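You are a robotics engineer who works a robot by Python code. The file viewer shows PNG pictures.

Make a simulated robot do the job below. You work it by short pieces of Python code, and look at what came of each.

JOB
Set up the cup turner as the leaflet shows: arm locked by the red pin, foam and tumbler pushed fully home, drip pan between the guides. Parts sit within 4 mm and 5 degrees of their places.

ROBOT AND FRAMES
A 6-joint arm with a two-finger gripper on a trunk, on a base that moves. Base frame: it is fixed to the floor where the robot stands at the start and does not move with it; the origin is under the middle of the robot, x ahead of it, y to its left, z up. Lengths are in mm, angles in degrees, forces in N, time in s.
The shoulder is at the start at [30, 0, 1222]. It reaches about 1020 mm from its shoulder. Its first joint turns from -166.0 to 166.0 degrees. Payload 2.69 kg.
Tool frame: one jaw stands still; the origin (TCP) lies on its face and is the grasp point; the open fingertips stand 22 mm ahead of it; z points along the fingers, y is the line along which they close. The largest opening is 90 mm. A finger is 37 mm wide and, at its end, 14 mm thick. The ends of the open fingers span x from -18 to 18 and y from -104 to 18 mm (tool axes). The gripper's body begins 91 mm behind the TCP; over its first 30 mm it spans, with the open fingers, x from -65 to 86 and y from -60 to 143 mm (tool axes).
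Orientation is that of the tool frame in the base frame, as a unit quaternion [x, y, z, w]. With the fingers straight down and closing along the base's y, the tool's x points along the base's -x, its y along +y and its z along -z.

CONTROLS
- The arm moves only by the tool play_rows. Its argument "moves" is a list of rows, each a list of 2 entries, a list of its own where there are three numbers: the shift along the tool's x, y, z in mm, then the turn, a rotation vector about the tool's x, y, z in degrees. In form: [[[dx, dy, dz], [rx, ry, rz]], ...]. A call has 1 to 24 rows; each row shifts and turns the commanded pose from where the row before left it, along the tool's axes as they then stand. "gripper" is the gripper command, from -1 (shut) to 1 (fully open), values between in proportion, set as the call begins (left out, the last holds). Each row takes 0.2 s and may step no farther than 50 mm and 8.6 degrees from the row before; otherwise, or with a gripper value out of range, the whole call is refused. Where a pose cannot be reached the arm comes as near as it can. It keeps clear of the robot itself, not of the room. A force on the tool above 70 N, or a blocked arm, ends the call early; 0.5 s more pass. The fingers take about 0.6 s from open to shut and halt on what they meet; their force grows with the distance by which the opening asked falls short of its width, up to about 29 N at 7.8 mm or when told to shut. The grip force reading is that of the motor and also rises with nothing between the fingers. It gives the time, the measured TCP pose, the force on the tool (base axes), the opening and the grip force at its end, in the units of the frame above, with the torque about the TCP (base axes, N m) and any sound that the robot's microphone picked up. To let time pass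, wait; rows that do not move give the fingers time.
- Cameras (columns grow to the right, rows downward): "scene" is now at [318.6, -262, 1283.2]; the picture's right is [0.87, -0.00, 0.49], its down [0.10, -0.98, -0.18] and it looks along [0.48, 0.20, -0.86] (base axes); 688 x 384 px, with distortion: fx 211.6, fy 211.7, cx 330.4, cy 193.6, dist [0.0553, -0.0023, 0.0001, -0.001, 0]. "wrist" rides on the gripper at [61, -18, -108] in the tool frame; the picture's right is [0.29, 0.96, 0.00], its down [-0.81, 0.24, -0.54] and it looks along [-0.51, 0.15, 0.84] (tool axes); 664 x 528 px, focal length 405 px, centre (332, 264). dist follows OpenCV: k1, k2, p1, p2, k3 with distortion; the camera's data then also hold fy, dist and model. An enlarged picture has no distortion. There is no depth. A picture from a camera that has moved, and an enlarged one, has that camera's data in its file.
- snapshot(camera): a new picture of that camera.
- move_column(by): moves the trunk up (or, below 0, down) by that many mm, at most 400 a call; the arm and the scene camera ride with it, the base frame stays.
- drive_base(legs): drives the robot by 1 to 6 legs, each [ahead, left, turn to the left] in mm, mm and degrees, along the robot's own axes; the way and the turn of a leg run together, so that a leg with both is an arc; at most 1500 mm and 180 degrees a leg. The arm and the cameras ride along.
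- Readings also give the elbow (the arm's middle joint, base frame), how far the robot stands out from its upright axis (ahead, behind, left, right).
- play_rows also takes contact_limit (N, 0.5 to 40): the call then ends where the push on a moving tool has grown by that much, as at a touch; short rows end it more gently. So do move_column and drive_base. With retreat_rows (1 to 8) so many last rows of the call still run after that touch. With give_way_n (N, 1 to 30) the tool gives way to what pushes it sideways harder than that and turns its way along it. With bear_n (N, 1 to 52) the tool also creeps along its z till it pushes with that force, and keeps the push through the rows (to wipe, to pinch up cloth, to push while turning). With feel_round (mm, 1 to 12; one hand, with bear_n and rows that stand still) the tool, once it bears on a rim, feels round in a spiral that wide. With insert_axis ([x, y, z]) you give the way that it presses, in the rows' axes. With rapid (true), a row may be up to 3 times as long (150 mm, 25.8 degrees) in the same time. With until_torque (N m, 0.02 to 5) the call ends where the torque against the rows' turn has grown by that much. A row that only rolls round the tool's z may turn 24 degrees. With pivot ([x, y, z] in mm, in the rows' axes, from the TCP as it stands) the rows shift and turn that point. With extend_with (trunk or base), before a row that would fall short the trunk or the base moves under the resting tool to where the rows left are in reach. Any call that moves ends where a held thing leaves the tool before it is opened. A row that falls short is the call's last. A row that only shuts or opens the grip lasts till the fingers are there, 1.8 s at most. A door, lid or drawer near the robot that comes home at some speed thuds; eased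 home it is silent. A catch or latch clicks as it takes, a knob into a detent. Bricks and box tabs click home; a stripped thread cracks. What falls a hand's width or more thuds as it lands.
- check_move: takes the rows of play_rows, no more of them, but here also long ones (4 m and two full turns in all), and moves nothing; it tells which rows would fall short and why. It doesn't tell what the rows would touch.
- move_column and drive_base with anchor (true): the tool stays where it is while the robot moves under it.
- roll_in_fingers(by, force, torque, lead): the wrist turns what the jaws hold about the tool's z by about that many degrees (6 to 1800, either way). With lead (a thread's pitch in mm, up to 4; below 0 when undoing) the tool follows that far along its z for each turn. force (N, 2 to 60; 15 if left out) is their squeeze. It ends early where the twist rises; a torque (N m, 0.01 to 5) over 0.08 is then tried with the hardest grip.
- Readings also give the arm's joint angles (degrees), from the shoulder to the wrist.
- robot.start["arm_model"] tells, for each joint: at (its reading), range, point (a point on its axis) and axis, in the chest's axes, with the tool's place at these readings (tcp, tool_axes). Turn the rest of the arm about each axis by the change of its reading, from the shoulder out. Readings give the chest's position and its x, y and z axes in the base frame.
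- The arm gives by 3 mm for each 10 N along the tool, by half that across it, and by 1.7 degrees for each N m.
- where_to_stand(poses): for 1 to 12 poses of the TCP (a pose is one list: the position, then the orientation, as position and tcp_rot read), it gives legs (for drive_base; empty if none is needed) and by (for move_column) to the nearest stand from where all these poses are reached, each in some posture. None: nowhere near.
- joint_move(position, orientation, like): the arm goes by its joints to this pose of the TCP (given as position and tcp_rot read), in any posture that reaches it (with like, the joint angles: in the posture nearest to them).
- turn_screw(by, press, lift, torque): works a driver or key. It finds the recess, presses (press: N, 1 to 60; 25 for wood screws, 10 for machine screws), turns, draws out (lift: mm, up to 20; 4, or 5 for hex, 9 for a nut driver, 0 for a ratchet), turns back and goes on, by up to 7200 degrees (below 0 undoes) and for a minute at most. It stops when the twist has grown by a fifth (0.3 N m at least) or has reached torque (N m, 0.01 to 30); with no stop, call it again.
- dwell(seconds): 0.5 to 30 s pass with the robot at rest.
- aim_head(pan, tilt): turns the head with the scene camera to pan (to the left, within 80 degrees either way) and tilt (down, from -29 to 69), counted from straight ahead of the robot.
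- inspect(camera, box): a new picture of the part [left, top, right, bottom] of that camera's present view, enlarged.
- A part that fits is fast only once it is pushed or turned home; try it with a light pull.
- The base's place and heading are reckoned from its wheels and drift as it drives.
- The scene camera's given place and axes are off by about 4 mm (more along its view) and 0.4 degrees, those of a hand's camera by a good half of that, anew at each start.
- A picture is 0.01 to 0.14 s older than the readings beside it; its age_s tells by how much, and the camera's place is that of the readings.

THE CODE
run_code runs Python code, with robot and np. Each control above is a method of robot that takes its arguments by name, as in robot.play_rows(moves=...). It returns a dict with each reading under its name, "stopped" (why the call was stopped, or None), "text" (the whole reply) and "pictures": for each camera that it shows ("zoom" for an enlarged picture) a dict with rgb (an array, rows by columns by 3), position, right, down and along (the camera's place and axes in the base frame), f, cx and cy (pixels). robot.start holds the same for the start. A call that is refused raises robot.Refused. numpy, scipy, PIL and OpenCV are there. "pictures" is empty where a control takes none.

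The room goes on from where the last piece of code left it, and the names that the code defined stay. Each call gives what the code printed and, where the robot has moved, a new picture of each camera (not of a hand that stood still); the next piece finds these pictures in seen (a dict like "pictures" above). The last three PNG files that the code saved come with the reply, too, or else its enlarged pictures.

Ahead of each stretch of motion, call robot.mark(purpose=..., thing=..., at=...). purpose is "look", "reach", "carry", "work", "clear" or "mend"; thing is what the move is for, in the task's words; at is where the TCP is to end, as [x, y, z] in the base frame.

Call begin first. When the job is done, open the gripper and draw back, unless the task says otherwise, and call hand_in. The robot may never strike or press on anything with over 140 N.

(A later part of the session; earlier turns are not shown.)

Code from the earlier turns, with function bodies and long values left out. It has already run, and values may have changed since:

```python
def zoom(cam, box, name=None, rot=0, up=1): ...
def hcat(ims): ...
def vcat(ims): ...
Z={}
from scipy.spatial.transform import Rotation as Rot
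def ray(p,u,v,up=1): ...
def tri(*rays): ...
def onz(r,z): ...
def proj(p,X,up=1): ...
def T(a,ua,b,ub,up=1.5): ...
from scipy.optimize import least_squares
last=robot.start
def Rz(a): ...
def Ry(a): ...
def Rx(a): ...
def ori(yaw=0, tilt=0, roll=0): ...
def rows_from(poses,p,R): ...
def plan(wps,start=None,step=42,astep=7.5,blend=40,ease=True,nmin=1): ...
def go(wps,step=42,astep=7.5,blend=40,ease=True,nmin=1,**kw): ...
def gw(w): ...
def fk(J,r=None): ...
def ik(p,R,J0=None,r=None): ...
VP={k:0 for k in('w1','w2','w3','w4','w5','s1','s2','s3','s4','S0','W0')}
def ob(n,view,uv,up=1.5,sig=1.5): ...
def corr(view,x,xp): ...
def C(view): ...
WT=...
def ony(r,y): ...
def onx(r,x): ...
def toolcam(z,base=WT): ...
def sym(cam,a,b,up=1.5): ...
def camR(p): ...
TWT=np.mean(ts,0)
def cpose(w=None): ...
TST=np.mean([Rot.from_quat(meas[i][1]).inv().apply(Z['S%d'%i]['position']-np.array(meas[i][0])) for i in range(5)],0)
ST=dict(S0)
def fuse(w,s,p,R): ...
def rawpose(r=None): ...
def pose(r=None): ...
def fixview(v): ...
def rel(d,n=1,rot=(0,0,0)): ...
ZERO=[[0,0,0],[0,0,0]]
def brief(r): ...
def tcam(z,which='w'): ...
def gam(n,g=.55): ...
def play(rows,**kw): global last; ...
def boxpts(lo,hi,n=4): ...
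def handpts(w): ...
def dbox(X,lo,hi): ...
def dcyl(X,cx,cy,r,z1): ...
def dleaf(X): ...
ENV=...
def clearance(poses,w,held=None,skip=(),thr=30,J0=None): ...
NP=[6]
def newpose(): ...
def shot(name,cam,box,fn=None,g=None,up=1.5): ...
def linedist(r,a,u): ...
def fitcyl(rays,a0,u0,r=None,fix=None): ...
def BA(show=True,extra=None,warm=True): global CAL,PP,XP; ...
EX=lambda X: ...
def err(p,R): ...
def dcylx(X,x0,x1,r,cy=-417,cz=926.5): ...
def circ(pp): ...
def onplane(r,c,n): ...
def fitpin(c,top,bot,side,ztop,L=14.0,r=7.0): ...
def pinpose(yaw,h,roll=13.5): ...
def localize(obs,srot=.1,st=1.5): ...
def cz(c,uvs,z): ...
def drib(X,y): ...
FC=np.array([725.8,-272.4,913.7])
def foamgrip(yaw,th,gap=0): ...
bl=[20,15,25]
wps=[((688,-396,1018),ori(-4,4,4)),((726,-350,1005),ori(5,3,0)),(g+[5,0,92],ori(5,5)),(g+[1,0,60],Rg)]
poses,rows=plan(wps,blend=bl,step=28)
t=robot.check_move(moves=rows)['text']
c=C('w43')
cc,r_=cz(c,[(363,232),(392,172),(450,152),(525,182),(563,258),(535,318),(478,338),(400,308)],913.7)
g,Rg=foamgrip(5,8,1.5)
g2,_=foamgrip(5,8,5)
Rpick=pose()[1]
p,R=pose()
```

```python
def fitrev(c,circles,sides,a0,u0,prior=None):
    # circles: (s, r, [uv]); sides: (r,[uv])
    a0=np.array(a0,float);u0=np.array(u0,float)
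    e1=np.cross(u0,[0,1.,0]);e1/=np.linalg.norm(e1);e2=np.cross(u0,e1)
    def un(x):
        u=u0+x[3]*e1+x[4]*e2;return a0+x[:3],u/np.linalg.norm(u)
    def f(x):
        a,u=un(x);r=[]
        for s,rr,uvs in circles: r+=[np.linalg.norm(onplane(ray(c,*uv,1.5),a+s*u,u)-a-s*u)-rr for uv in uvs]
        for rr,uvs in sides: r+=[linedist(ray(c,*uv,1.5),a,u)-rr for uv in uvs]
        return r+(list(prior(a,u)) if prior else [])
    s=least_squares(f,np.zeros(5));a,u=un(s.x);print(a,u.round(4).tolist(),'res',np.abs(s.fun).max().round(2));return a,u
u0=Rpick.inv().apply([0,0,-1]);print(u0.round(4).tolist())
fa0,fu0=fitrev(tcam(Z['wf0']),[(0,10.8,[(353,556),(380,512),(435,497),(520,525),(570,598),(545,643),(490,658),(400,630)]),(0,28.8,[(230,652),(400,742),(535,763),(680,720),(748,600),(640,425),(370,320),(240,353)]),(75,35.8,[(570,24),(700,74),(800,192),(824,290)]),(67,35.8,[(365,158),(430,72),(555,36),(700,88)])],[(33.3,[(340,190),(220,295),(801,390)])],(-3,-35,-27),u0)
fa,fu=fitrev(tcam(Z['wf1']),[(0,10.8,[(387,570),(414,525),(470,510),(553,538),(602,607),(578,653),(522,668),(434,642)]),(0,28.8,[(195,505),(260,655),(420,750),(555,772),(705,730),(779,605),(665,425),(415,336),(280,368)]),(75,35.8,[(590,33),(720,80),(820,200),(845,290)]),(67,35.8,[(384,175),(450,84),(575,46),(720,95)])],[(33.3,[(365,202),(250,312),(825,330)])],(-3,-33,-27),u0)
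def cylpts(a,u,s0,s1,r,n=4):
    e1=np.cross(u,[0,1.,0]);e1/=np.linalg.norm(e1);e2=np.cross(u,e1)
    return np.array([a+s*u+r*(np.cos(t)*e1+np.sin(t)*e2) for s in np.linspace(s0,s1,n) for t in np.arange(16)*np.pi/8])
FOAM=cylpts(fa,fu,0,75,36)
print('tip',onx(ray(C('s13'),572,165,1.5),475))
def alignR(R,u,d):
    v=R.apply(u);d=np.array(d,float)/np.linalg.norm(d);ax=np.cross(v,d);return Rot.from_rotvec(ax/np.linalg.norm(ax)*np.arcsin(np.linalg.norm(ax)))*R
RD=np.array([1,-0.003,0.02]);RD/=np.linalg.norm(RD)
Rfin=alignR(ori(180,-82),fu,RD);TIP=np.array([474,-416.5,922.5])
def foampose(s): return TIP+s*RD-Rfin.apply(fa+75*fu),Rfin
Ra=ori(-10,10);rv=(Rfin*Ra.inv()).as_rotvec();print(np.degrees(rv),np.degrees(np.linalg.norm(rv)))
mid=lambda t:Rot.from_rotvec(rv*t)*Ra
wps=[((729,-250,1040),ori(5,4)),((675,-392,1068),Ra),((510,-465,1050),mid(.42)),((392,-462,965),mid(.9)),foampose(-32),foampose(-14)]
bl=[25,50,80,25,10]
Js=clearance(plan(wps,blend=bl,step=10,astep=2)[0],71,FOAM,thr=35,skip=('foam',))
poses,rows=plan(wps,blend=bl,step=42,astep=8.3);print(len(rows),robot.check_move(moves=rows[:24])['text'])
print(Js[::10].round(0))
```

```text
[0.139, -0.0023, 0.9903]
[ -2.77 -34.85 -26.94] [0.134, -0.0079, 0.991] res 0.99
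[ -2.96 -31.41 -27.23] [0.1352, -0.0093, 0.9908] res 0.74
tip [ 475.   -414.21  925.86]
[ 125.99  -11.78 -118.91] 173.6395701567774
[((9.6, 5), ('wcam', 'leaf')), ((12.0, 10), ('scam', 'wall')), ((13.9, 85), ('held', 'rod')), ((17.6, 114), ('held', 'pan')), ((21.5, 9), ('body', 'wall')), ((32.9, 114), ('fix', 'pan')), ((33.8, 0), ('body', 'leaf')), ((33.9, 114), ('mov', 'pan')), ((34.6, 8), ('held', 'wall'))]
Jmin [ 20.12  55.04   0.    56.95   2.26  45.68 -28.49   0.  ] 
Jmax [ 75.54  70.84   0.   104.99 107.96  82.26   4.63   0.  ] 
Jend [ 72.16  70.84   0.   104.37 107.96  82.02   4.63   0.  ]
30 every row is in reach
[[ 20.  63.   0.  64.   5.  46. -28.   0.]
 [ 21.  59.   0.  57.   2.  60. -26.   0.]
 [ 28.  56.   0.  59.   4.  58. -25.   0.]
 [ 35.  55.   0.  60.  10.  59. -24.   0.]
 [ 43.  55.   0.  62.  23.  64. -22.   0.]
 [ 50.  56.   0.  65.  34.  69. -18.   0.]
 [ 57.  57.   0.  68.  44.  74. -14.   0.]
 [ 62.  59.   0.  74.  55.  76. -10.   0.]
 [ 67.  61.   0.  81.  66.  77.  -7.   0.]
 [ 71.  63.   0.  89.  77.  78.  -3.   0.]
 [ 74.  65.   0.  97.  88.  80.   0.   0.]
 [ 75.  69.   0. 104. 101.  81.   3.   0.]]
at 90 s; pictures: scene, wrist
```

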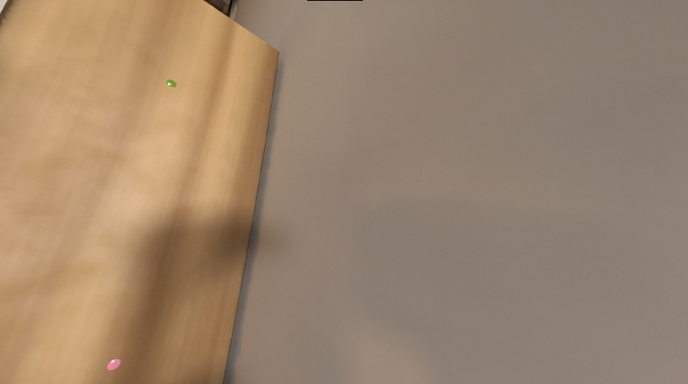

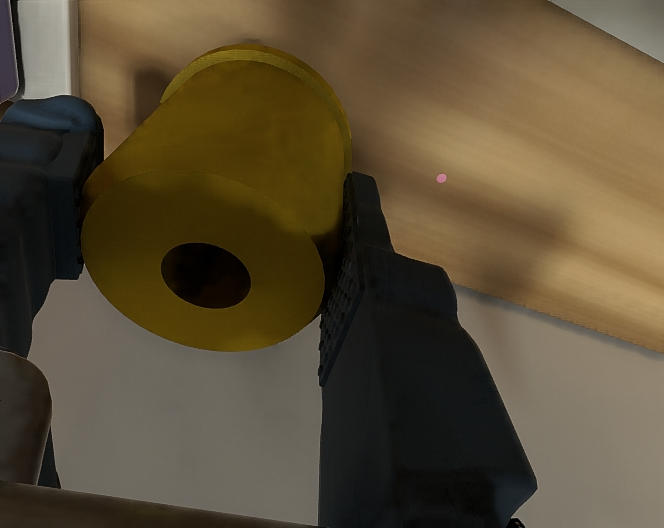

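```python
fu=np.array([0.139,-0.004,0.99]);fu/=np.linalg.norm(fu);fa=np.array([-3.1,-31.7,-27.2])
Rfin=alignR(ori(180,-82),fu,RD);rv=(Rfin*Ra.inv()).as_rotvec()
wps=[((728,-240,975),ori(6,4)),((729,-255,1042),ori(6,4)),((675,-392,1068),Ra),((510,-465,1050),mid(.42)),((392,-462,965),mid(.9)),foampose(-32),foampose(-14)]
bl=[10,25,50,80,25,10]
Js=clearance(plan(wps,blend=bl,step=10,astep=2)[0],71,FOAM,thr=25,skip=('foam',))
poses,rows=plan(wps,blend=bl,step=42,astep=8.3)
for i,(p,R) in enumerate(poses):
    t=R.inv().apply(TIP-p)
    print(i,p.round(0),'w',proj(WT,t)[0].round(0) if (t-TWT)@WT['along']>0 else None,'s',proj(ST,t)[0].round(0) if (t-TST)@ST['along']>0 else None)
```

```text
[((12.6, 8), ('scam', 'wall')), ((14.1, 84), ('held', 'rod')), ((14.3, 5), ('wcam', 'leaf')), ((17.7, 113), ('held', 'pan')), ((18.6, 8), ('body', 'wall'))]
Jmin [ 19.67  55.04   0.    56.02   2.14  46.17 -28.35   0.  ] 
Jmax [ 75.54  70.74   0.   104.85 107.59  82.     4.86   0.  ] 
Jend [ 72.19  70.74   0.   104.22 107.59  81.75   4.86   0.  ]
0 [ 727. -239.  954.] w None s None
1 [ 728. -243.  988.] w [-14759. -70534.] s None
2 [ 728. -253. 1027.] w [ -278. -3328.] s None
3 [ 720. -279. 1047.] w [   28. -1859.] s None
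4 [ 705. -316. 1054.] w [  160. -1304.] s None
5 [ 690. -353. 1061.] w [ 260. -982.] s None
6 [ 675. -382. 1065.] w [ 291. -789.] s [ 2.67e+08 -1.79e+08]
7 [ 657. -399. 1066.] w [ 251. -648.] s [ 4863954. -3567281.]
8 [ 639. -408. 1064.] w [ 180. -520.] s [ 650554. -555926.]
9 [ 621. -416. 1062.] w [ 131. -402.] s [ 120268. -118083.]
10 [ 603. -424. 1060.] w [ 101. -297.] s [ 25292. -27842.]
11 [ 585. -432. 1058.] w [  87. -203.] s [ 5267. -6057.]
12 [ 567. -440. 1056.] w [  86. -123.] s [ 777. -445.]
13 [ 549. -448. 1054.] w [ 93. -56.] s [-155.  935.]
14 [ 531. -455. 1052.] w [103.  -2.] s [-251. 1166.]
15 [ 515. -460. 1048.] w [113.  43.] s [-189. 1139.]
16 [ 501. -463. 1042.] w [123.  82.] s [-115. 1075.]
17 [ 489. -464. 1035.] w [134. 116.] s [ -53. 1016.]
18 [ 477. -464. 1026.] w [148. 146.] s [ -3. 958.]
19 [ 466. -464. 1018.] w [165. 168.] s [ 38. 894.]
20 [ 454. -464. 1010.] w [183. 185.] s [ 68. 830.]
21 [ 443. -463. 1002.] w [202. 194.] s [ 88. 771.]
22 [ 432. -463.  994.] w [219. 197.] s [ 99. 721.]
23 [ 420. -463.  985.] w [234. 195.] s [104. 680.]
24 [ 409. -462.  977.] w [245. 188.] s [102. 651.]
25 [ 398. -462.  969.] w [251. 178.] s [ 97. 632.]
26 [ 393. -459.  954.] w [258. 163.] s [ 66. 650.]
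27 [ 394. -452.  934.] w [266. 139.] s [ -8. 717.]
28 [ 399. -448.  921.] w [268. 124.] s [-85. 807.]
29 [ 412. -448.  921.] w [263. 135.] s [-128.  908.]
at 90 s; pictures: none, as the robot has not moved
```

```python
play(rows[:16]);err(*poses[15])
newpose();shot('W24','wrist',None);shot('S24','scene',None);shot('w44','wrist',[30,0,190,125],'a.png',.8)
```

```text
t 94.2 stop None | p [ 514.1 -460.8 1047.5] z [0.492, 0.519, -0.699] y [0.728, 0.194, 0.657] | F [0.4, -0.1, -0.1] M [0.01, 0.0, 0.01] w 71.2 g 28.5 | J [57.9, 56.8, 0.0, 70.0, 46.2, 73.8, -13.2] chestz 1222.6 {}
at [ 513.95 -460.26 1047.86] err [-1.17  0.16  0.33] rot [-0.3   0.15  0.11]
at 94 s; pictures: scene, wrist, a.png
```

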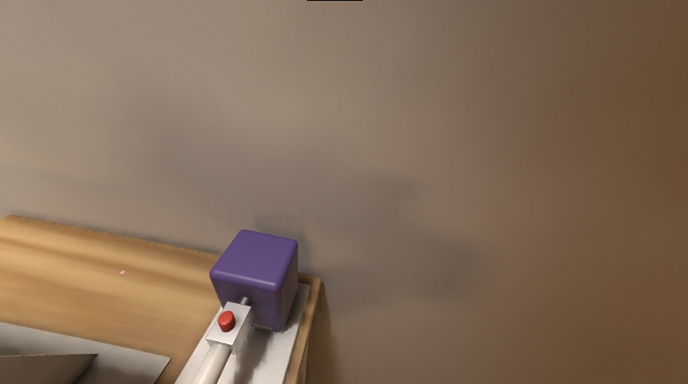

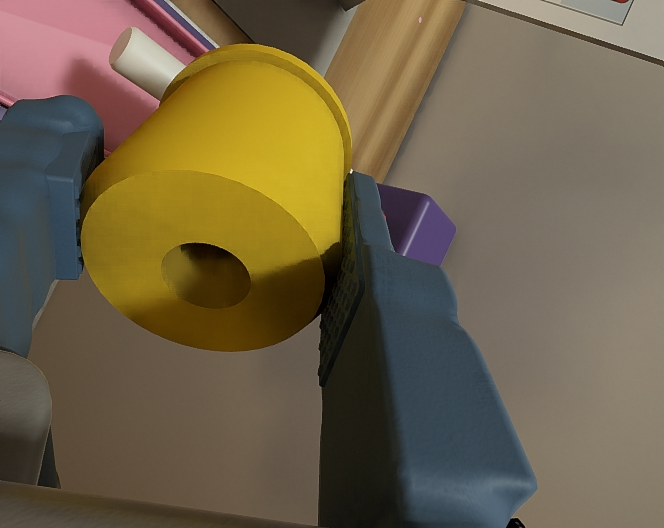

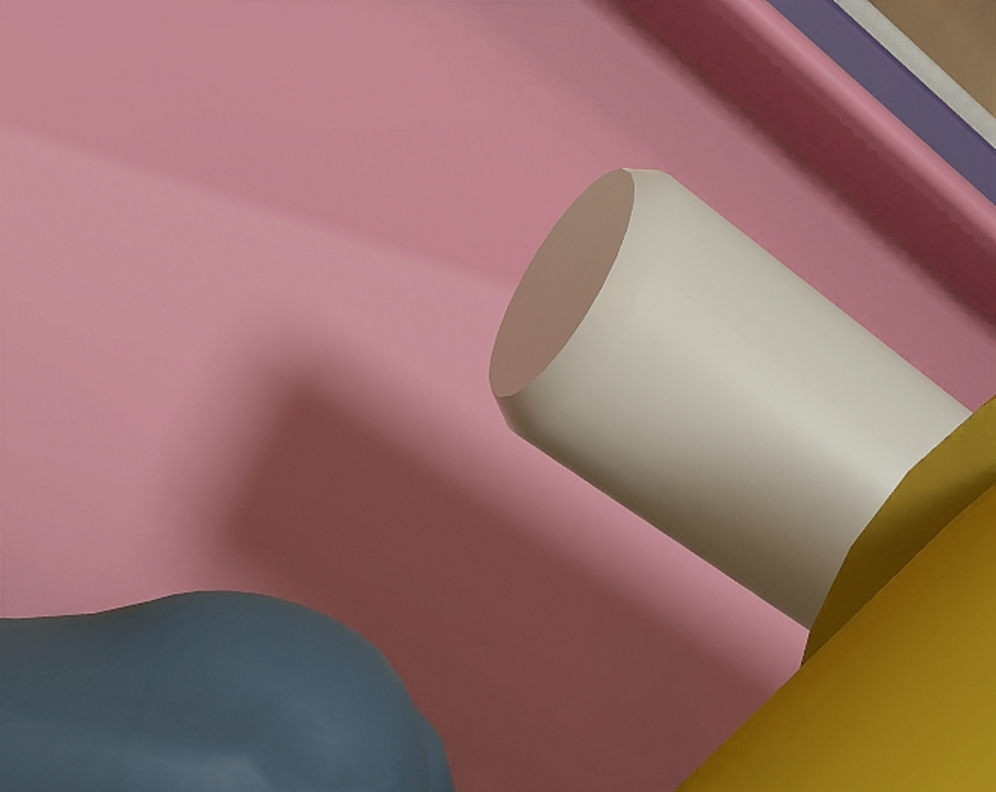

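```python
shot('s16','scene',[150,280,290,384],'a.png',.8)
for n in('bead','footR','sock_ftL','sock_ftR','sock_btL','sock_btR','tabFL','tabFR'): print(n,proj(C('W24'),PP[n]),proj(C('S24'),PP[n]),proj(C('s16'),PP[n],1.5))
n_=NP[0];NP[0]=VP['s13']
localize([('plate_nl','s14',(533,470),1.5,2.5),('leafBR','s14',(58,134),1.5,2.5),('tabNR','s14',(972,318),1.5,2.5),('plate_nr','s14',(839,166),1.5,2.5),('guide_nl_in','s14',(560,391),1.5,2.5),('leafBR','w29',(862,140),1.5,2.5),('board2','W13',(146,13),1,1),('pintop','w28',(502,475),1.5,6)]);NP[0]=n_
print(tri(ray(C('s13'),574,160,1.5),ray(C('w44'),562,283,1.5)))
print(onx(ray(C('s13'),574,160,1.5),476),onx(ray(C('w44'),562,283,1.5),476),ony(ray(C('w44'),562,283,1.5),-417),ony(ray(C('s13'),574,160,1.5),-417))
c2=tcam(Z['wa2']);print('rod end in hand',onz(ray(c2,413,759,1.5),3.1-9.3),'collar',onz(ray(c2,580,334,1.5),3.1-16),onz(ray(c2,585,283,1.5),3.1-16))
```

```text
bead [[419.93  19.42]] [[121.98 272.55]] [[-10.76 -44.52]]
footR [[311.24 102.15]] [[172.18 357.16]] [[263.48 413.9 ]]
sock_ftL [[361.4  194.06]] [[206.2  338.57]] [[438.2  324.35]]
sock_ftR [[345.79 227.37]] [[233.06 344.71]] [[583.76 361.63]]
sock_btL [[383.48 213.01]] [[228.   301.44]] [[549.69 128.65]]
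sock_btR [[369.3  243.43]] [[251.35 306.65]] [[678.53 159.95]]
tabFL [[ 535.12 -142.41]] [[ 10.6  214.49]] [[-544.97 -364.74]]
tabFR [[327.68 299.25]] [[321.29 277.03]] [[1069.59    0.63]]
loc [-1.41 -1.79 -0.56 -0.02  0.03  0.17] res [-0.4  2.9 -0.1  2.  -0.1  0.   0.7  1.8  0.2  1.2  1.2 -1.3  2.6  0.8
  0.6  1.4]
(array([ 474.96, -417.08,  924.3 ]), [0.11, 0.11])
[ 476.   -417.94  923.39] [ 476.   -416.06  920.15] [ 475.01 -417.    923.75] [ 475.01 -417.    924.37]
rod end in hand [-129.23   -8.58   -6.2 ] collar [-47.17  -6.02 -12.9 ] [-41.03  -6.93 -12.9 ]
at 94 s; pictures: a.png
```

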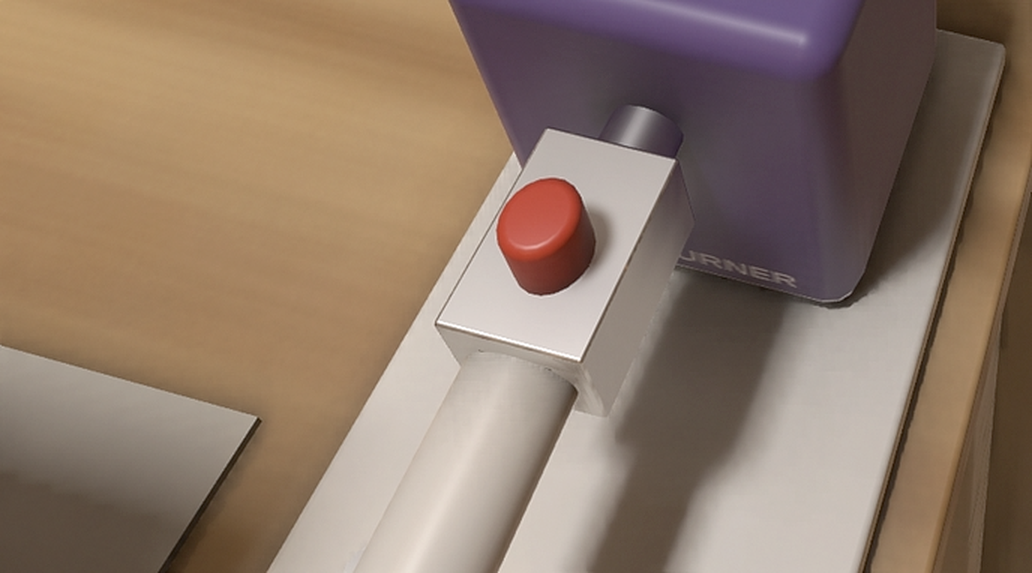

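```python
TIP=np.array([475,-417,923.5]);RD=np.array([1,0,0.012]);RD/=np.linalg.norm(RD);Rfin=alignR(ori(180,-82),fu,RD)
wps=[((395,-462,968),mid(.9)),foampose(-30),foampose(-10)]
clearance(plan(wps,blend=[25,10],step=10,astep=2)[0],71,FOAM,thr=25,skip=('foam',))
robot.mark(purpose='carry',thing='foam',at=wps[-1][0].round(1).tolist())
go(wps,blend=[25,10],step=36,astep=7.5);err(*wps[-1])
newpose();shot('W25','wrist',None);shot('S25','scene',None);shot('w45','wrist',[150,0,450,120],'a.png',.8)
```

```text
[((11.3, 22), ('held', 'rod')), ((19.5, 52), ('held', 'pan'))]
Jmin [ 58.02  57.54   0.    69.6   46.69  73.87 -12.85   0.  ] 
Jmax [ 74.92  70.4    0.   104.9  108.19  81.35   5.18   0.  ] 
Jend [ 71.32  70.4    0.   104.12 108.19  81.01   5.18   0.  ]
t 97.8 stop None | p [ 416.8 -446.1  923.4] z [0.991, -0.01, -0.13] y [-0.01, -1.0, -0.004] | F [-0.9, 0.0, -0.1] M [-0.01, 0.04, 0.04] w 71.2 g 28.3 | J [71.3, 69.7, 0.0, 105.3, 108.4, 81.0, 4.8] chestz 1221.8 {}
at [ 417.29 -446.04  923.7 ] err [0.04 2.77 1.61] rot [ 0.12  0.17 -0.24]
at 98 s; pictures: scene, wrist, a.png
```

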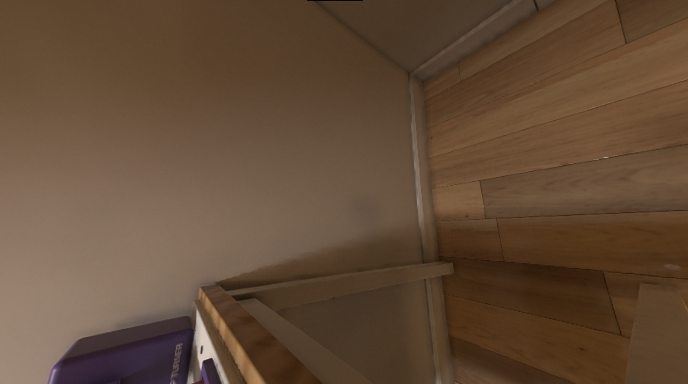

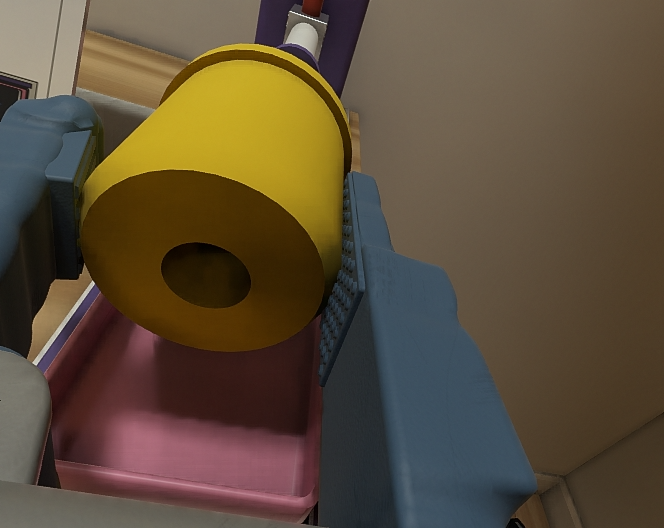

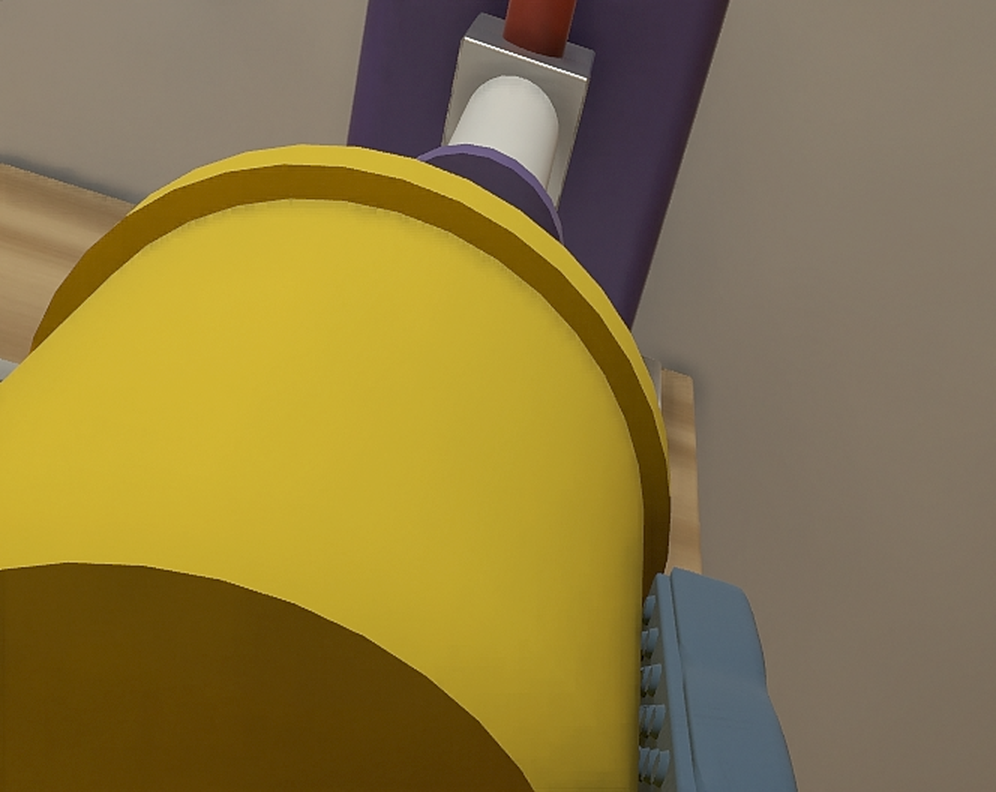

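```python
print([(n,proj(C('S25'),PP[n])[0].round(1).tolist()) for n in('dotR','guide_fr','tabFR','plate_fr')])
p,R=localize([('sock_ftL','w45',(465,37),1.5,1.5),('sock_ftR','w45',(588,79),1.5,1.5),('sock_btL','w45',(483,14),1.5,1.5),('sock_btR','w45',(595,51),1.5,1.5),('dotR','S25',(201.8,349),1,.7)])
def cx_(c,uvs,x): return circ(np.array([onx(ray(c,*uv,1.5),x)[1:] for uv in uvs]))
def cfix(c,uvs,x,r):
    P_=np.array([onx(ray(c,*uv,1.5),x)[1:] for uv in uvs]);s=least_squares(lambda q:np.linalg.norm(P_-q,axis=1)-r,[-417,924]);return s.x,np.abs(s.fun).max().round(2)
c=C('w45');face=p+R.apply(fa+75*fu);print('face',face,R.apply(fu).round(3).tolist())
fl=[(135,208),(200,167),(305,144),(415,158),(510,203),(600,287),(650,385),(670,495)]
print('flange',cx_(c,fl,face[0]),cfix(c,fl,face[0],35.8))
print('collar',cfix(c,[(428,161),(465,153),(510,168),(545,203),(558,238)],556.4,16))
```

```text
[('dotR', [204.0, 349.4]), ('guide_fr', [205.4, 360.9]), ('tabFR', [201.0, 287.5]), ('plate_fr', [194.3, 301.0])]
loc [-1.56 -0.15 -1.83  0.02  0.05  0.01] res [ 0.3  0.3  0.7  0.5 -0.5 -0.8 -0.3  0.4 -0.2  0.8]
face [ 463.55 -414.52  922.95] [1.0, -0.004, 0.008]
flange (array([-414.73,  923.37]), np.float64(35.782711277351694)) (array([-414.72,  923.34]), np.float64(0.26))
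collar (array([-417.14,  923.9 ]), np.float64(0.17))
at 98 s; pictures: none, as the robot has not moved
```

```python
robot.mark(purpose='work',thing='foam',at=[510,-448.5,924])
OFF=p-pose()[0]
def facepos():
    q,Q=pose();return q+OFF+Q.apply(fa+75*fu)
play(rel((6,-2.4,-0.7),2)+rel((12,0,0.1),6)+rel((20,0,0.3),5),contact_limit=6);print(facepos())
```

```text
t 100.8 stop None | p [ 453.8 -452.5  924. ] z [0.991, -0.007, -0.131] y [-0.007, -1.0, -0.004] | F [0.3, 1.0, 0.8] M [0.01, -0.01, 0.02] w 71.2 g 28.6 | J [67.3, 70.2, 0.0, 102.1, 112.0, 79.7, 7.2] chestz 1221.8 {}
[ 501.39 -419.41  922.8 ]
at 101 s; pictures: scene, wrist
```

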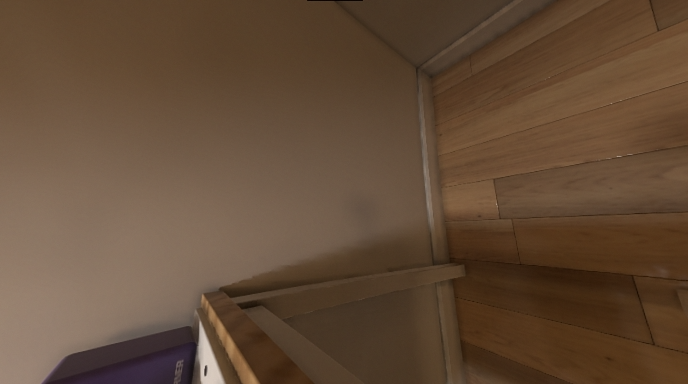

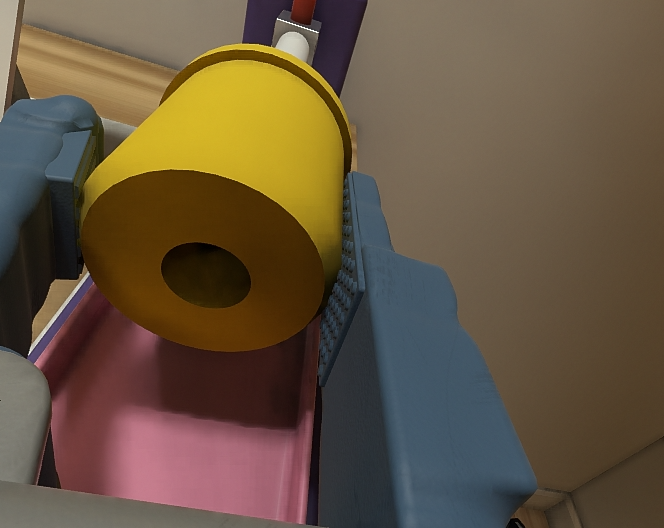

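```python
play(rel((10,1.7,0.3),2)+rel((30,0,0.5),7)+rel((21,0,0.3),12),contact_limit=16);print(facepos())
newpose();shot('W26','wrist',None);shot('w46','wrist',[150,0,450,120],'a.png',.8);shot('w47','wrist',[130,220,290,350],'b.png',.7)
```

```text
t 105.7 stop stopped in row 21: the force on the tool changed by as much as was asked; the commanded pose now lies on the row's line, as far along as the tool got | p [ 507.5 -450.7  925.4] z [0.993, -0.003, -0.121] y [-0.003, -1.0, -0.003] | F [-6.4, -1.6, 1.0] M [-0.02, -0.11, 0.0] w 71.2 g 28.9 | J [61.7, 71.1, 0.0, 97.9, 116.8, 78.0, 9.9] chestz 1221.8 {'heard': 'snap', 'stopped in row 21': "the force on the tool changed by as much as was asked; the commanded pose now lies on the row's line, as far along as the tool got"}
[ 554.71 -417.2   925.01]
at 106 s; pictures: scene, wrist, a.png, b.png
```

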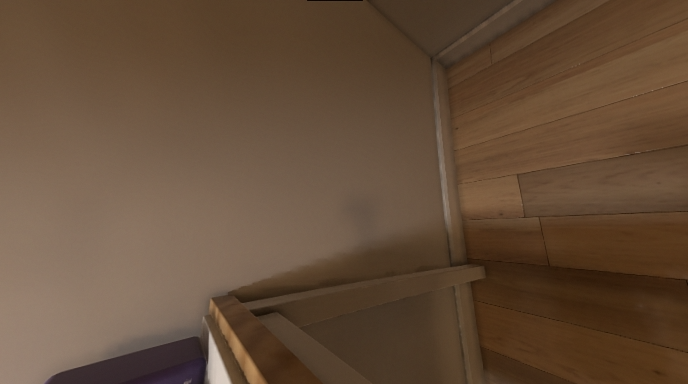

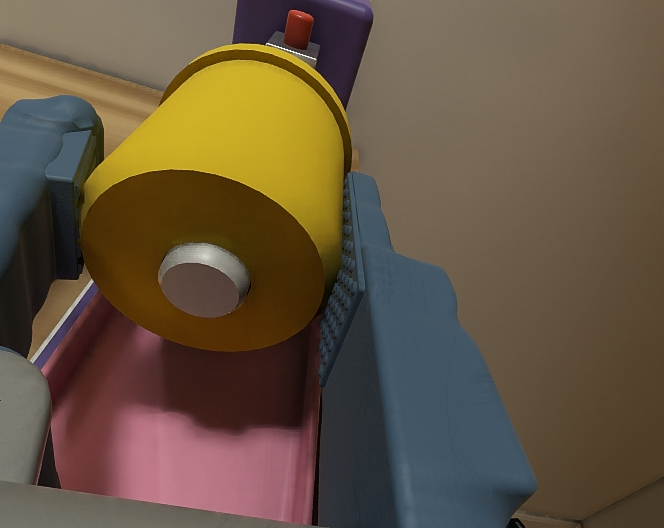

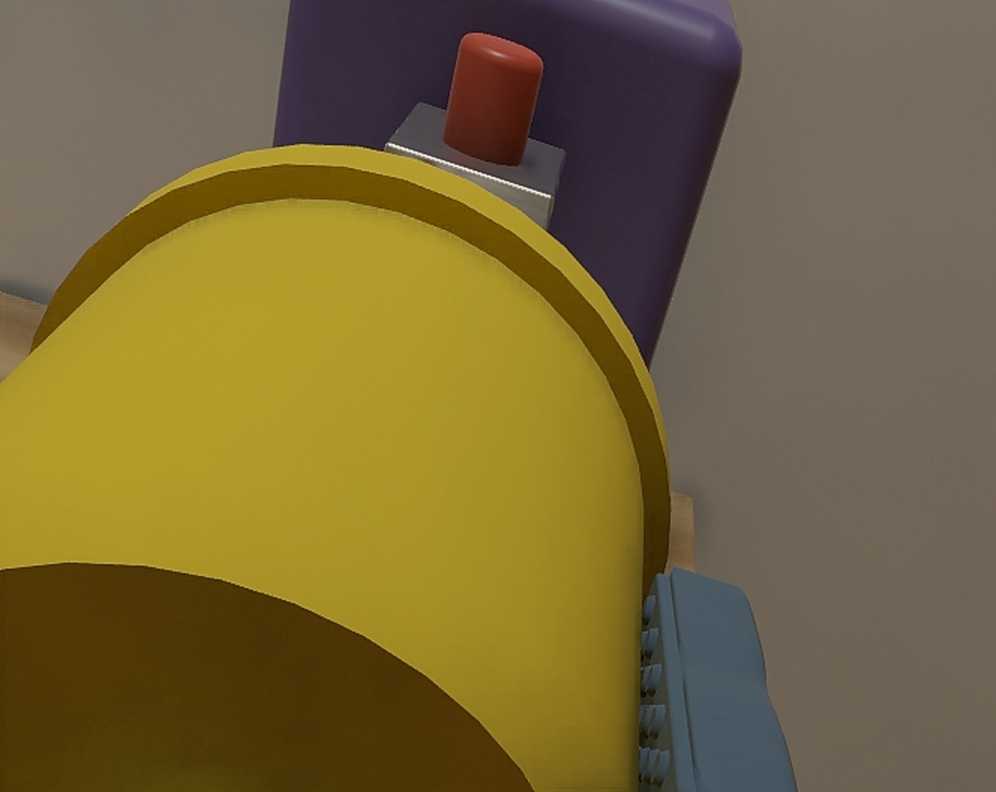

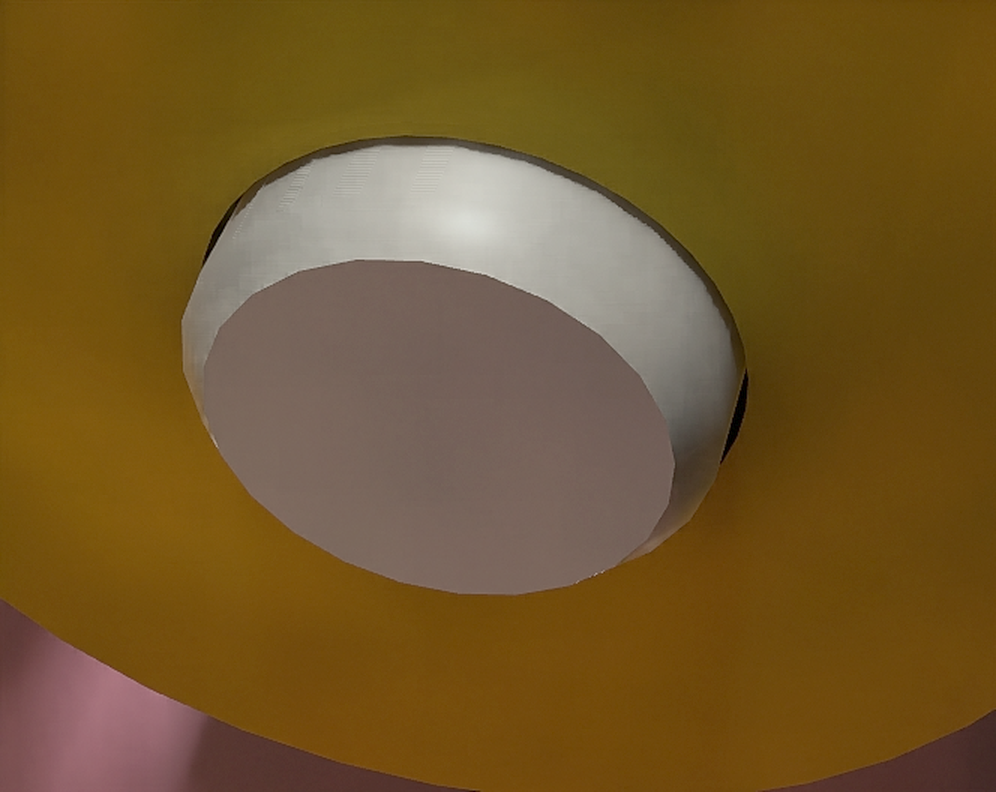

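```python
def protr(z,uv):
    o,d=ray(tcam(z),*uv,1.5);return np.linalg.lstsq(np.c_[fu,-d],o-fa,rcond=None)[0][0]
print('protrusion',protr(Z['w47'],440,421))
p,R=localize([('sock_ftL','w46',(387,144),1.5,1.5),('sock_ftR','w46',(552,198),1.5,1.5),('sock_btL','w46',(421,103),1.5,1.5),('sock_btR','w46',(565,151),1.5,1.5)]);print(p+R.apply(fa+75*fu))
play(rel((-4.2,0,0),4)+[ZERO,ZERO]);print(facepos())
Z['w48'],_=zoom('wrist',[130,220,290,350],'b.png',up=1.5);gam('b.png',.7)
```

```text
Traceback (most recent call last):
  File "code86", line 4, in <module>
    print('protrusion',protr(Z['w47'],440,421))
                       ~~~~~^^^^^^^^^^^^^^^^^^
TypeError: protr() takes 2 positional arguments but 3 were given
at 106 s; pictures: none, as the robot has not moved
```

```python
print('protrusion',protr(Z['w47'],(440,421)))
p,R=localize([('sock_ftL','w46',(387,144),1.5,1.5),('sock_ftR','w46',(552,198),1.5,1.5),('sock_btL','w46',(421,103),1.5,1.5),('sock_btR','w46',(565,151),1.5,1.5)]);print(p+R.apply(fa+75*fu))
play(rel((-4.2,0,0),4)+[ZERO,ZERO]);print(facepos())
Z['w48'],_=zoom('wrist',[130,220,290,350],'b.png',up=1.5);gam('b.png',.7)
```

```text
protrusion -3.82004614845238
loc [-0.38 -0.01 -2.2  -0.    0.05  0.03] res [ 0.8  0.2  0.4  0.1 -1.1 -0.1 -0.4  0.1]
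[ 555.88 -417.03  924.61]
t 107.0 stop None | p [ 507.2 -448.2  924.9] z [0.992, -0.008, -0.124] y [-0.009, -1.0, -0.005] | F [2.2, -0.6, -0.3] M [0.02, -0.18, -0.12] w 71.2 g 28.6 | J [61.7, 70.8, 0.0, 98.6, 117.2, 78.1, 9.5] chestz 1221.9 {'mean force': [2.38, -1.02, 0.7]}
[ 554.04 -416.3   924.97]
at 107 s; pictures: scene, wrist, b.png
```

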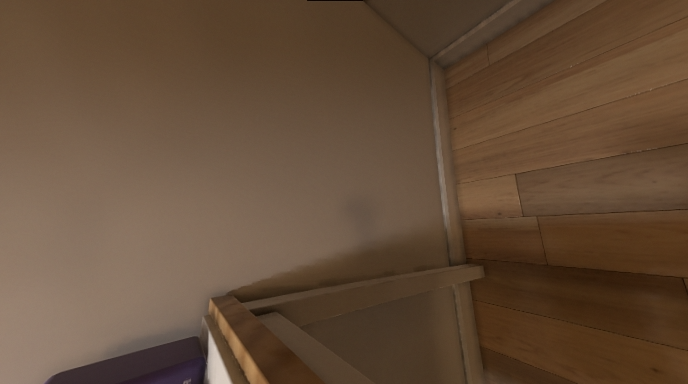

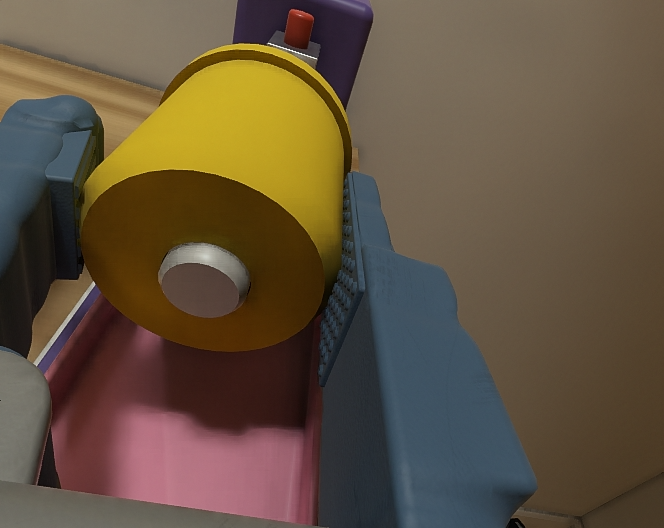

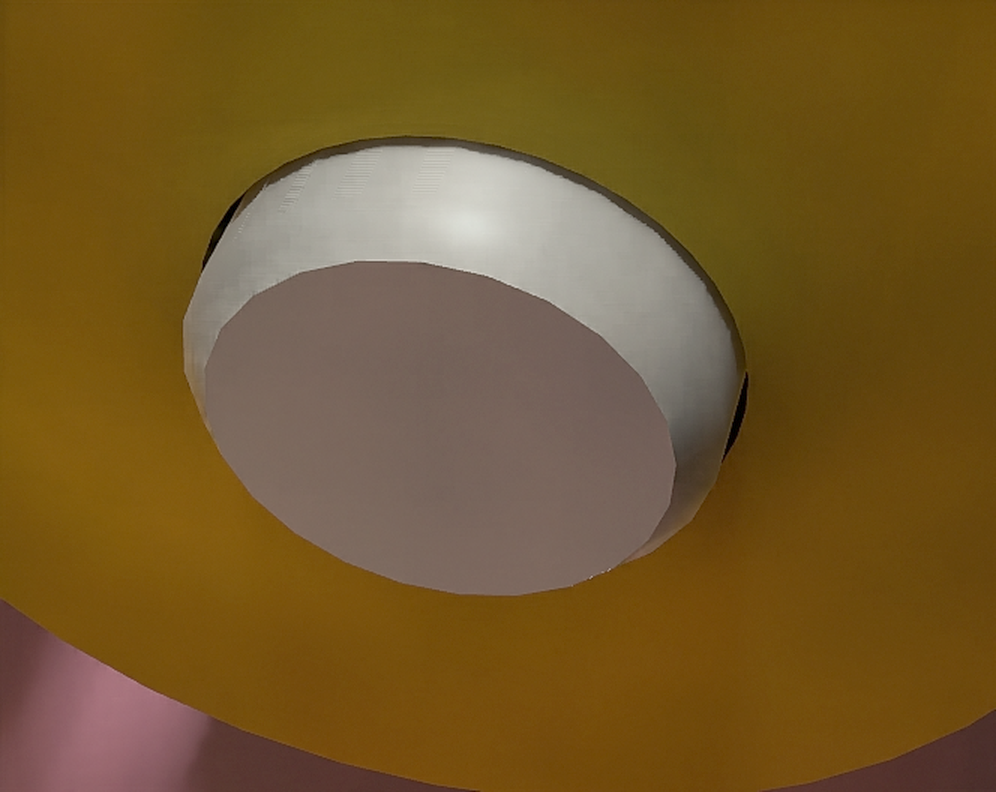

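```python
rays=[ray(C('s4'),*uv,1.5) for uv in[(361,190),(346,430),(632,275),(540,485)]]+[ray(C('w4'),*uv,1.5) for uv in[(700,101),(990,310),(470,320),(800,640)]]+[ray(C('s7'),*uv,1.5) for uv in[(790,304),(1025,361)]]+[ray(C('w21'),*uv,1.5) for uv in[(335,685),(305,788),(771,730),(770,788)]]
print(fitcyl(rays,(345,-46,925),(0,0,1),fix=lambda a,u:[u[0]*1000,u[1]*1000]))
print('bottom',cz(C('w4'),[(445,280),(436,230),(465,160),(530,103),(620,76),(680,88)],838.7),cz(C('s7'),[(740,295),(712,325),(695,410),(702,510),(725,562)],838.7),cz(C('w21'),[(570,543),(660,555),(730,597),(768,660),(345,650),(372,608)],838.7))
for z in(1000,1005,1010,1015): print(z,cz(C('s4'),[(465,68),(560,95),(625,165),(641,225),(610,303),(545,324),(440,295),(375,210),(364,160),(400,88)],z),cz(C('w4'),[(815,640),(835,690),(900,730),(970,740),(850,550),(920,480),(990,445)],z))
```

```text
(array([342.67, -57.85, 925.  ]), array([-0.,  0.,  1.]), np.float64(37.15921052628328), np.float64(2.8562682875888186))
bottom (array([342.92, -55.78]), np.float64(37.356072608287)) (array([343.18, -55.26]), np.float64(38.00694052915077)) (array([342.01, -56.47]), np.float64(36.77809441437069))
1000 (array([344.07, -48.43]), np.float64(39.464627848424605)) (array([345.08, -42.64]), np.float64(41.24273030867013))
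1005 (array([343.55, -52.13]), np.float64(38.78146423929553)) (array([342.98, -48.76]), np.float64(40.561291711684795))
1010 (array([343.03, -55.84]), np.float64(38.098300630164644)) (array([340.89, -54.88]), np.float64(39.87985311469399))
1015 (array([342.51, -59.54]), np.float64(37.41513702103397)) (array([338.8, -61. ]), np.float64(39.198414517695))
at 107 s; pictures: none, as the robot has not moved
```

```python
TC=np.array([342.7,-56.2]);TR=37.3
ENV['tumbler']=lambda X:dcyl(X,TC[0],TC[1],TR,1012)
ENV['foam']=lambda X:np.minimum(dcylx(X,481,556,33.4,-417,924.5),dcylx(X,548,556,36,-417,924.5))
def sideR(psi,tilt=0): return Rz(psi)*ori(180,-90+tilt)
def tgrip(psi,z,zc=-15,gap=0):
    R=sideR(psi);return np.r_[TC,z]-R.apply([0,-TR-gap,zc]),R
for psi in(35,45,52,60):
    print(psi);clearance([tgrip(psi,942,zc,3) for zc in(70,40,10,-15)],90,thr=35,skip=('tumbler',))
for x in(360,400,446):
    clearance([(np.array([x,-379.7,909.5]),ori(0))],84,thr=35,J0=[45,50,0,100,0,30,-45])
```

```text
35
[((-3.2, 2), ('scam', 'posts')), ((3.5, 1), ('scam', 'board')), ((16.1, 3), ('body', 'posts')), ((21.5, 3), ('sbr', 'posts')), ((22.0, 0), ('scam', 'table')), ((30.0, 1), ('body', 'board'))]
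Jmin [ 55.13  73.68   0.   131.26  73.68  82.56 -27.37   0.  ] 
Jmax [ 72.91  74.43   0.   132.85  89.9   89.96 -23.96   0.  ] 
Jend [ 55.13  74.43   0.   132.85  89.9   89.96 -27.37   0.  ]
45
[((-5.1, 1), ('scam', 'posts')), ((3.5, 1), ('scam', 'board')), ((10.6, 3), ('body', 'posts')), ((19.0, 1), ('sbr', 'posts')), ((22.0, 0), ('scam', 'table')), ((30.0, 0), ('body', 'board'))]
Jmin [ 53.15  71.73   0.   125.22  67.83  83.43 -20.64   0.  ] 
Jmax [ 68.1   72.52   0.   128.22  82.39  87.12 -15.75   0.  ] 
Jend [ 53.15  72.52   0.   128.22  82.39  87.12 -20.64   0.  ]
52
[((-5.2, 1), ('scam', 'posts')), ((3.5, 1), ('scam', 'board')), ((9.0, 3), ('body', 'posts')), ((19.0, 0), ('sbr', 'posts')), ((22.0, 0), ('scam', 'table')), ((30.0, 0), ('body', 'board')), ((32.4, 3), ('scam', 'rib')), ((34.3, 3), ('scam', 'leaf'))]
Jmin [ 51.35  71.01   0.   120.83  63.81  84.7  -16.16   0.  ] 
Jmax [ 64.7   71.64   0.   124.86  77.2   86.23 -10.7    0.  ] 
Jend [ 51.35  71.64   0.   124.86  77.2   86.23 -16.16   0.  ]
60
[((5.2, 0), ('scam', 'board')), ((8.2, 1), ('scam', 'posts')), ((9.1, 3), ('body', 'posts')), ((11.8, 3), ('scam', 'leaf')), ((15.2, 3), ('scam', 'rib')), ((19.0, 0), ('sbr', 'posts')), ((22.0, 0), ('scam', 'table')), ((30.0, 0), ('body', 'board'))]
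Jmin [ 49.    70.73   0.   115.71  59.38  85.9  -11.44   0.  ] 
Jmax [ 60.8   71.03   0.   120.96  71.4   86.69  -5.62   0.  ] 
Jend [ 49.    71.03   0.   120.96  71.4   86.1  -11.44   0.  ]
[((20.5, 0), ('fix', 'pan')), ((33.5, 0), ('mov', 'pan'))]
Jmin [ 49.18  45.8    0.   111.07  -0.01  23.05 -49.16   0.  ] 
Jmax [ 49.18  45.8    0.   111.07  -0.01  23.05 -49.16   0.  ] 
Jend [ 49.18  45.8    0.   111.07  -0.01  23.05 -49.16   0.  ]
[((20.5, 0), ('fix', 'pan')), ((33.5, 0), ('mov', 'pan'))]
Jmin [ 45.89  47.75   0.   105.83  -0.02  26.33 -45.87   0.  ] 
Jmax [ 45.89  47.75   0.   105.83  -0.02  26.33 -45.87   0.  ] 
Jend [ 45.89  47.75   0.   105.83  -0.02  26.33 -45.87   0.  ]
[((12.9, 0), ('fix', 'foam')), ((17.0, 0), ('mov', 'foam')), ((20.5, 0), ('fix', 'pan')), ((25.1, 0), ('mov', 'rod')), ((25.3, 0), ('scam', 'rib')), ((25.6, 0), ('scam', 'leaf')), ((28.8, 0), ('fix', 'rod')), ((33.5, 0), ('mov', 'pan')), ((34.4, 0), ('fix', 'leaf'))]
Jmin [ 42.53  50.37   0.    99.11  -0.02  30.43 -42.49   0.  ] 
Jmax [ 42.53  50.37   0.    99.11  -0.02  30.43 -42.49   0.  ] 
Jend [ 42.53  50.37   0.    99.11  -0.02  30.43 -42.49   0.  ]
at 107 s; pictures: none, as the robot has not moved
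```

```python
p,R=pose();PSI=50
a_,Rs_=tgrip(PSI,990,120,6);b_,_=tgrip(PSI,966,62,6)
wps=[(p+[-12,-5,5],R),(p+[-62,-5,45],R),((375,-330,1005),sideR(25,4)),(a_,Rs_),(b_,Rs_)]
bl=[5,20,60,25]
clearance(plan(wps,blend=bl,step=8,astep=2)[0],90,thr=30)
poses,rows=plan(wps,blend=bl,step=32);t=robot.check_move(moves=rows)['text'];print(len(rows),t)
```

```text
[((-1.4, 0), ('fix', 'foam')), ((8.3, 59), ('scam', 'posts')), ((8.9, 0), ('mov', 'foam')), ((12.7, 0), ('mov', 'leaf')), ((16.3, 0), ('body', 'pan')), ((21.4, 0), ('fix', 'rod')), ((21.6, 59), ('fix', 'tumbler')), ((27.5, 59), ('scam', 'board')), ((28.6, 0), ('mov', 'rod'))]
Jmin [ 62.11  60.66   0.    98.03  59.35  77.89 -11.38   0.  ] 
Jmax [ 73.77  71.04   0.   124.78 116.71  87.99  10.1    0.  ] 
Jend [ 64.27  67.57   0.   124.78  66.25  84.95 -11.38   0.  ]
16 every row is in reach
at 107 s; pictures: scene, wrist
```

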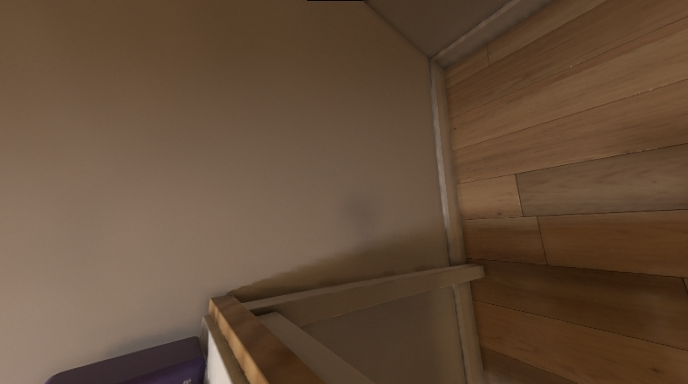

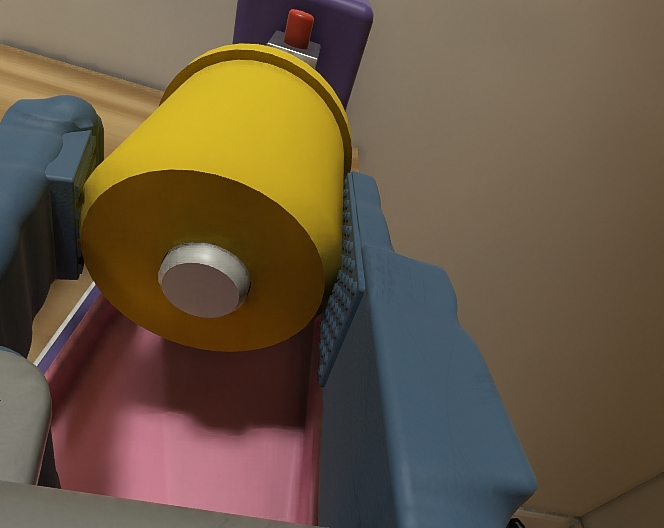

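```python
robot.mark(purpose='clear',thing='foam',at=(p+[-62,-5,45]).round(0).tolist())
play(rel((0,-4,0),2),gripper=1)
p,R=pose()
a_,Rs_=tgrip(PSI,995,120,6);b_,_=tgrip(PSI,976,62,6)
wps=[(p+[-62,-1,45],R),((375,-330,1005),sideR(25,4)),(a_,Rs_),(b_,Rs_)]
robot.mark(purpose='reach',thing='tumbler',at=tgrip(PSI,957,-15,1)[0].round(1).tolist())
go(wps,blend=[20,60,25],step=32);err(b_,Rs_)
newpose();shot('W27','wrist',None);shot('S27','scene',None)
```

```text
t 107.9 stop None | p [ 507.1 -451.9  924.4] z [0.992, -0.009, -0.124] y [-0.008, -1.0, 0.003] | F [-0.3, 0.7, 0.3] M [0.01, -0.02, 0.01] w 90.0 g 0.1 | J [61.9, 71.0, 0.0, 98.0, 116.9, 77.8, 9.5] chestz 1221.9 {}
t 111.6 stop None | p [ 334.6 -133.   978.4] z [0.644, 0.765, 0.004] y [0.765, -0.644, -0.009] | F [-0.9, 0.1, -0.4] M [0.0, -0.01, 0.0] w 90.0 g 0.1 | J [64.5, 65.6, 0.0, 126.2, 65.8, 85.3, -10.5] chestz 1221.6 {}
at [ 334.2  -132.92  978.76] err [-1.82 -1.39  2.76] rot [0.48 0.19 0.07]
at 112 s; pictures: scene, wrist
```

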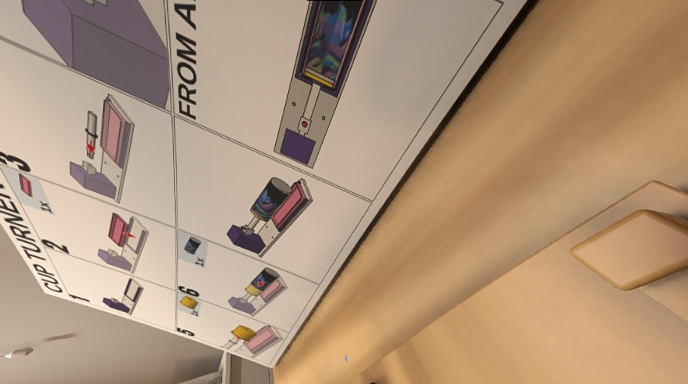

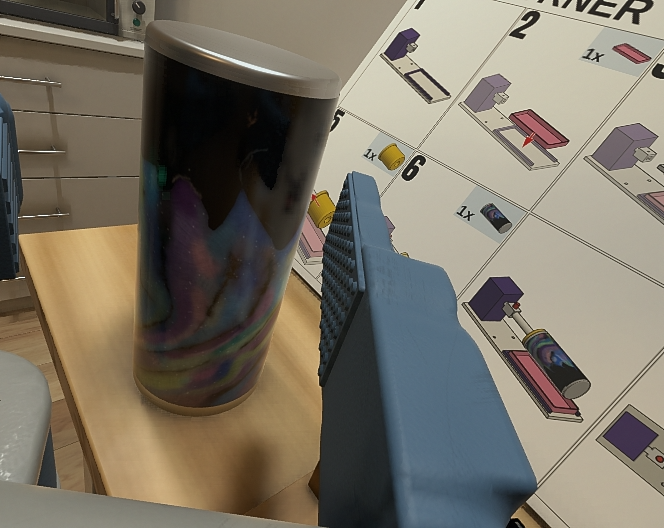

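```python
shot('w49','wrist',[115,5,365,205],'a.png',.8);shot('w50','wrist',[100,250,320,425],'b.png',.8)
```

```text
at 112 s; pictures: a.png, b.png
```

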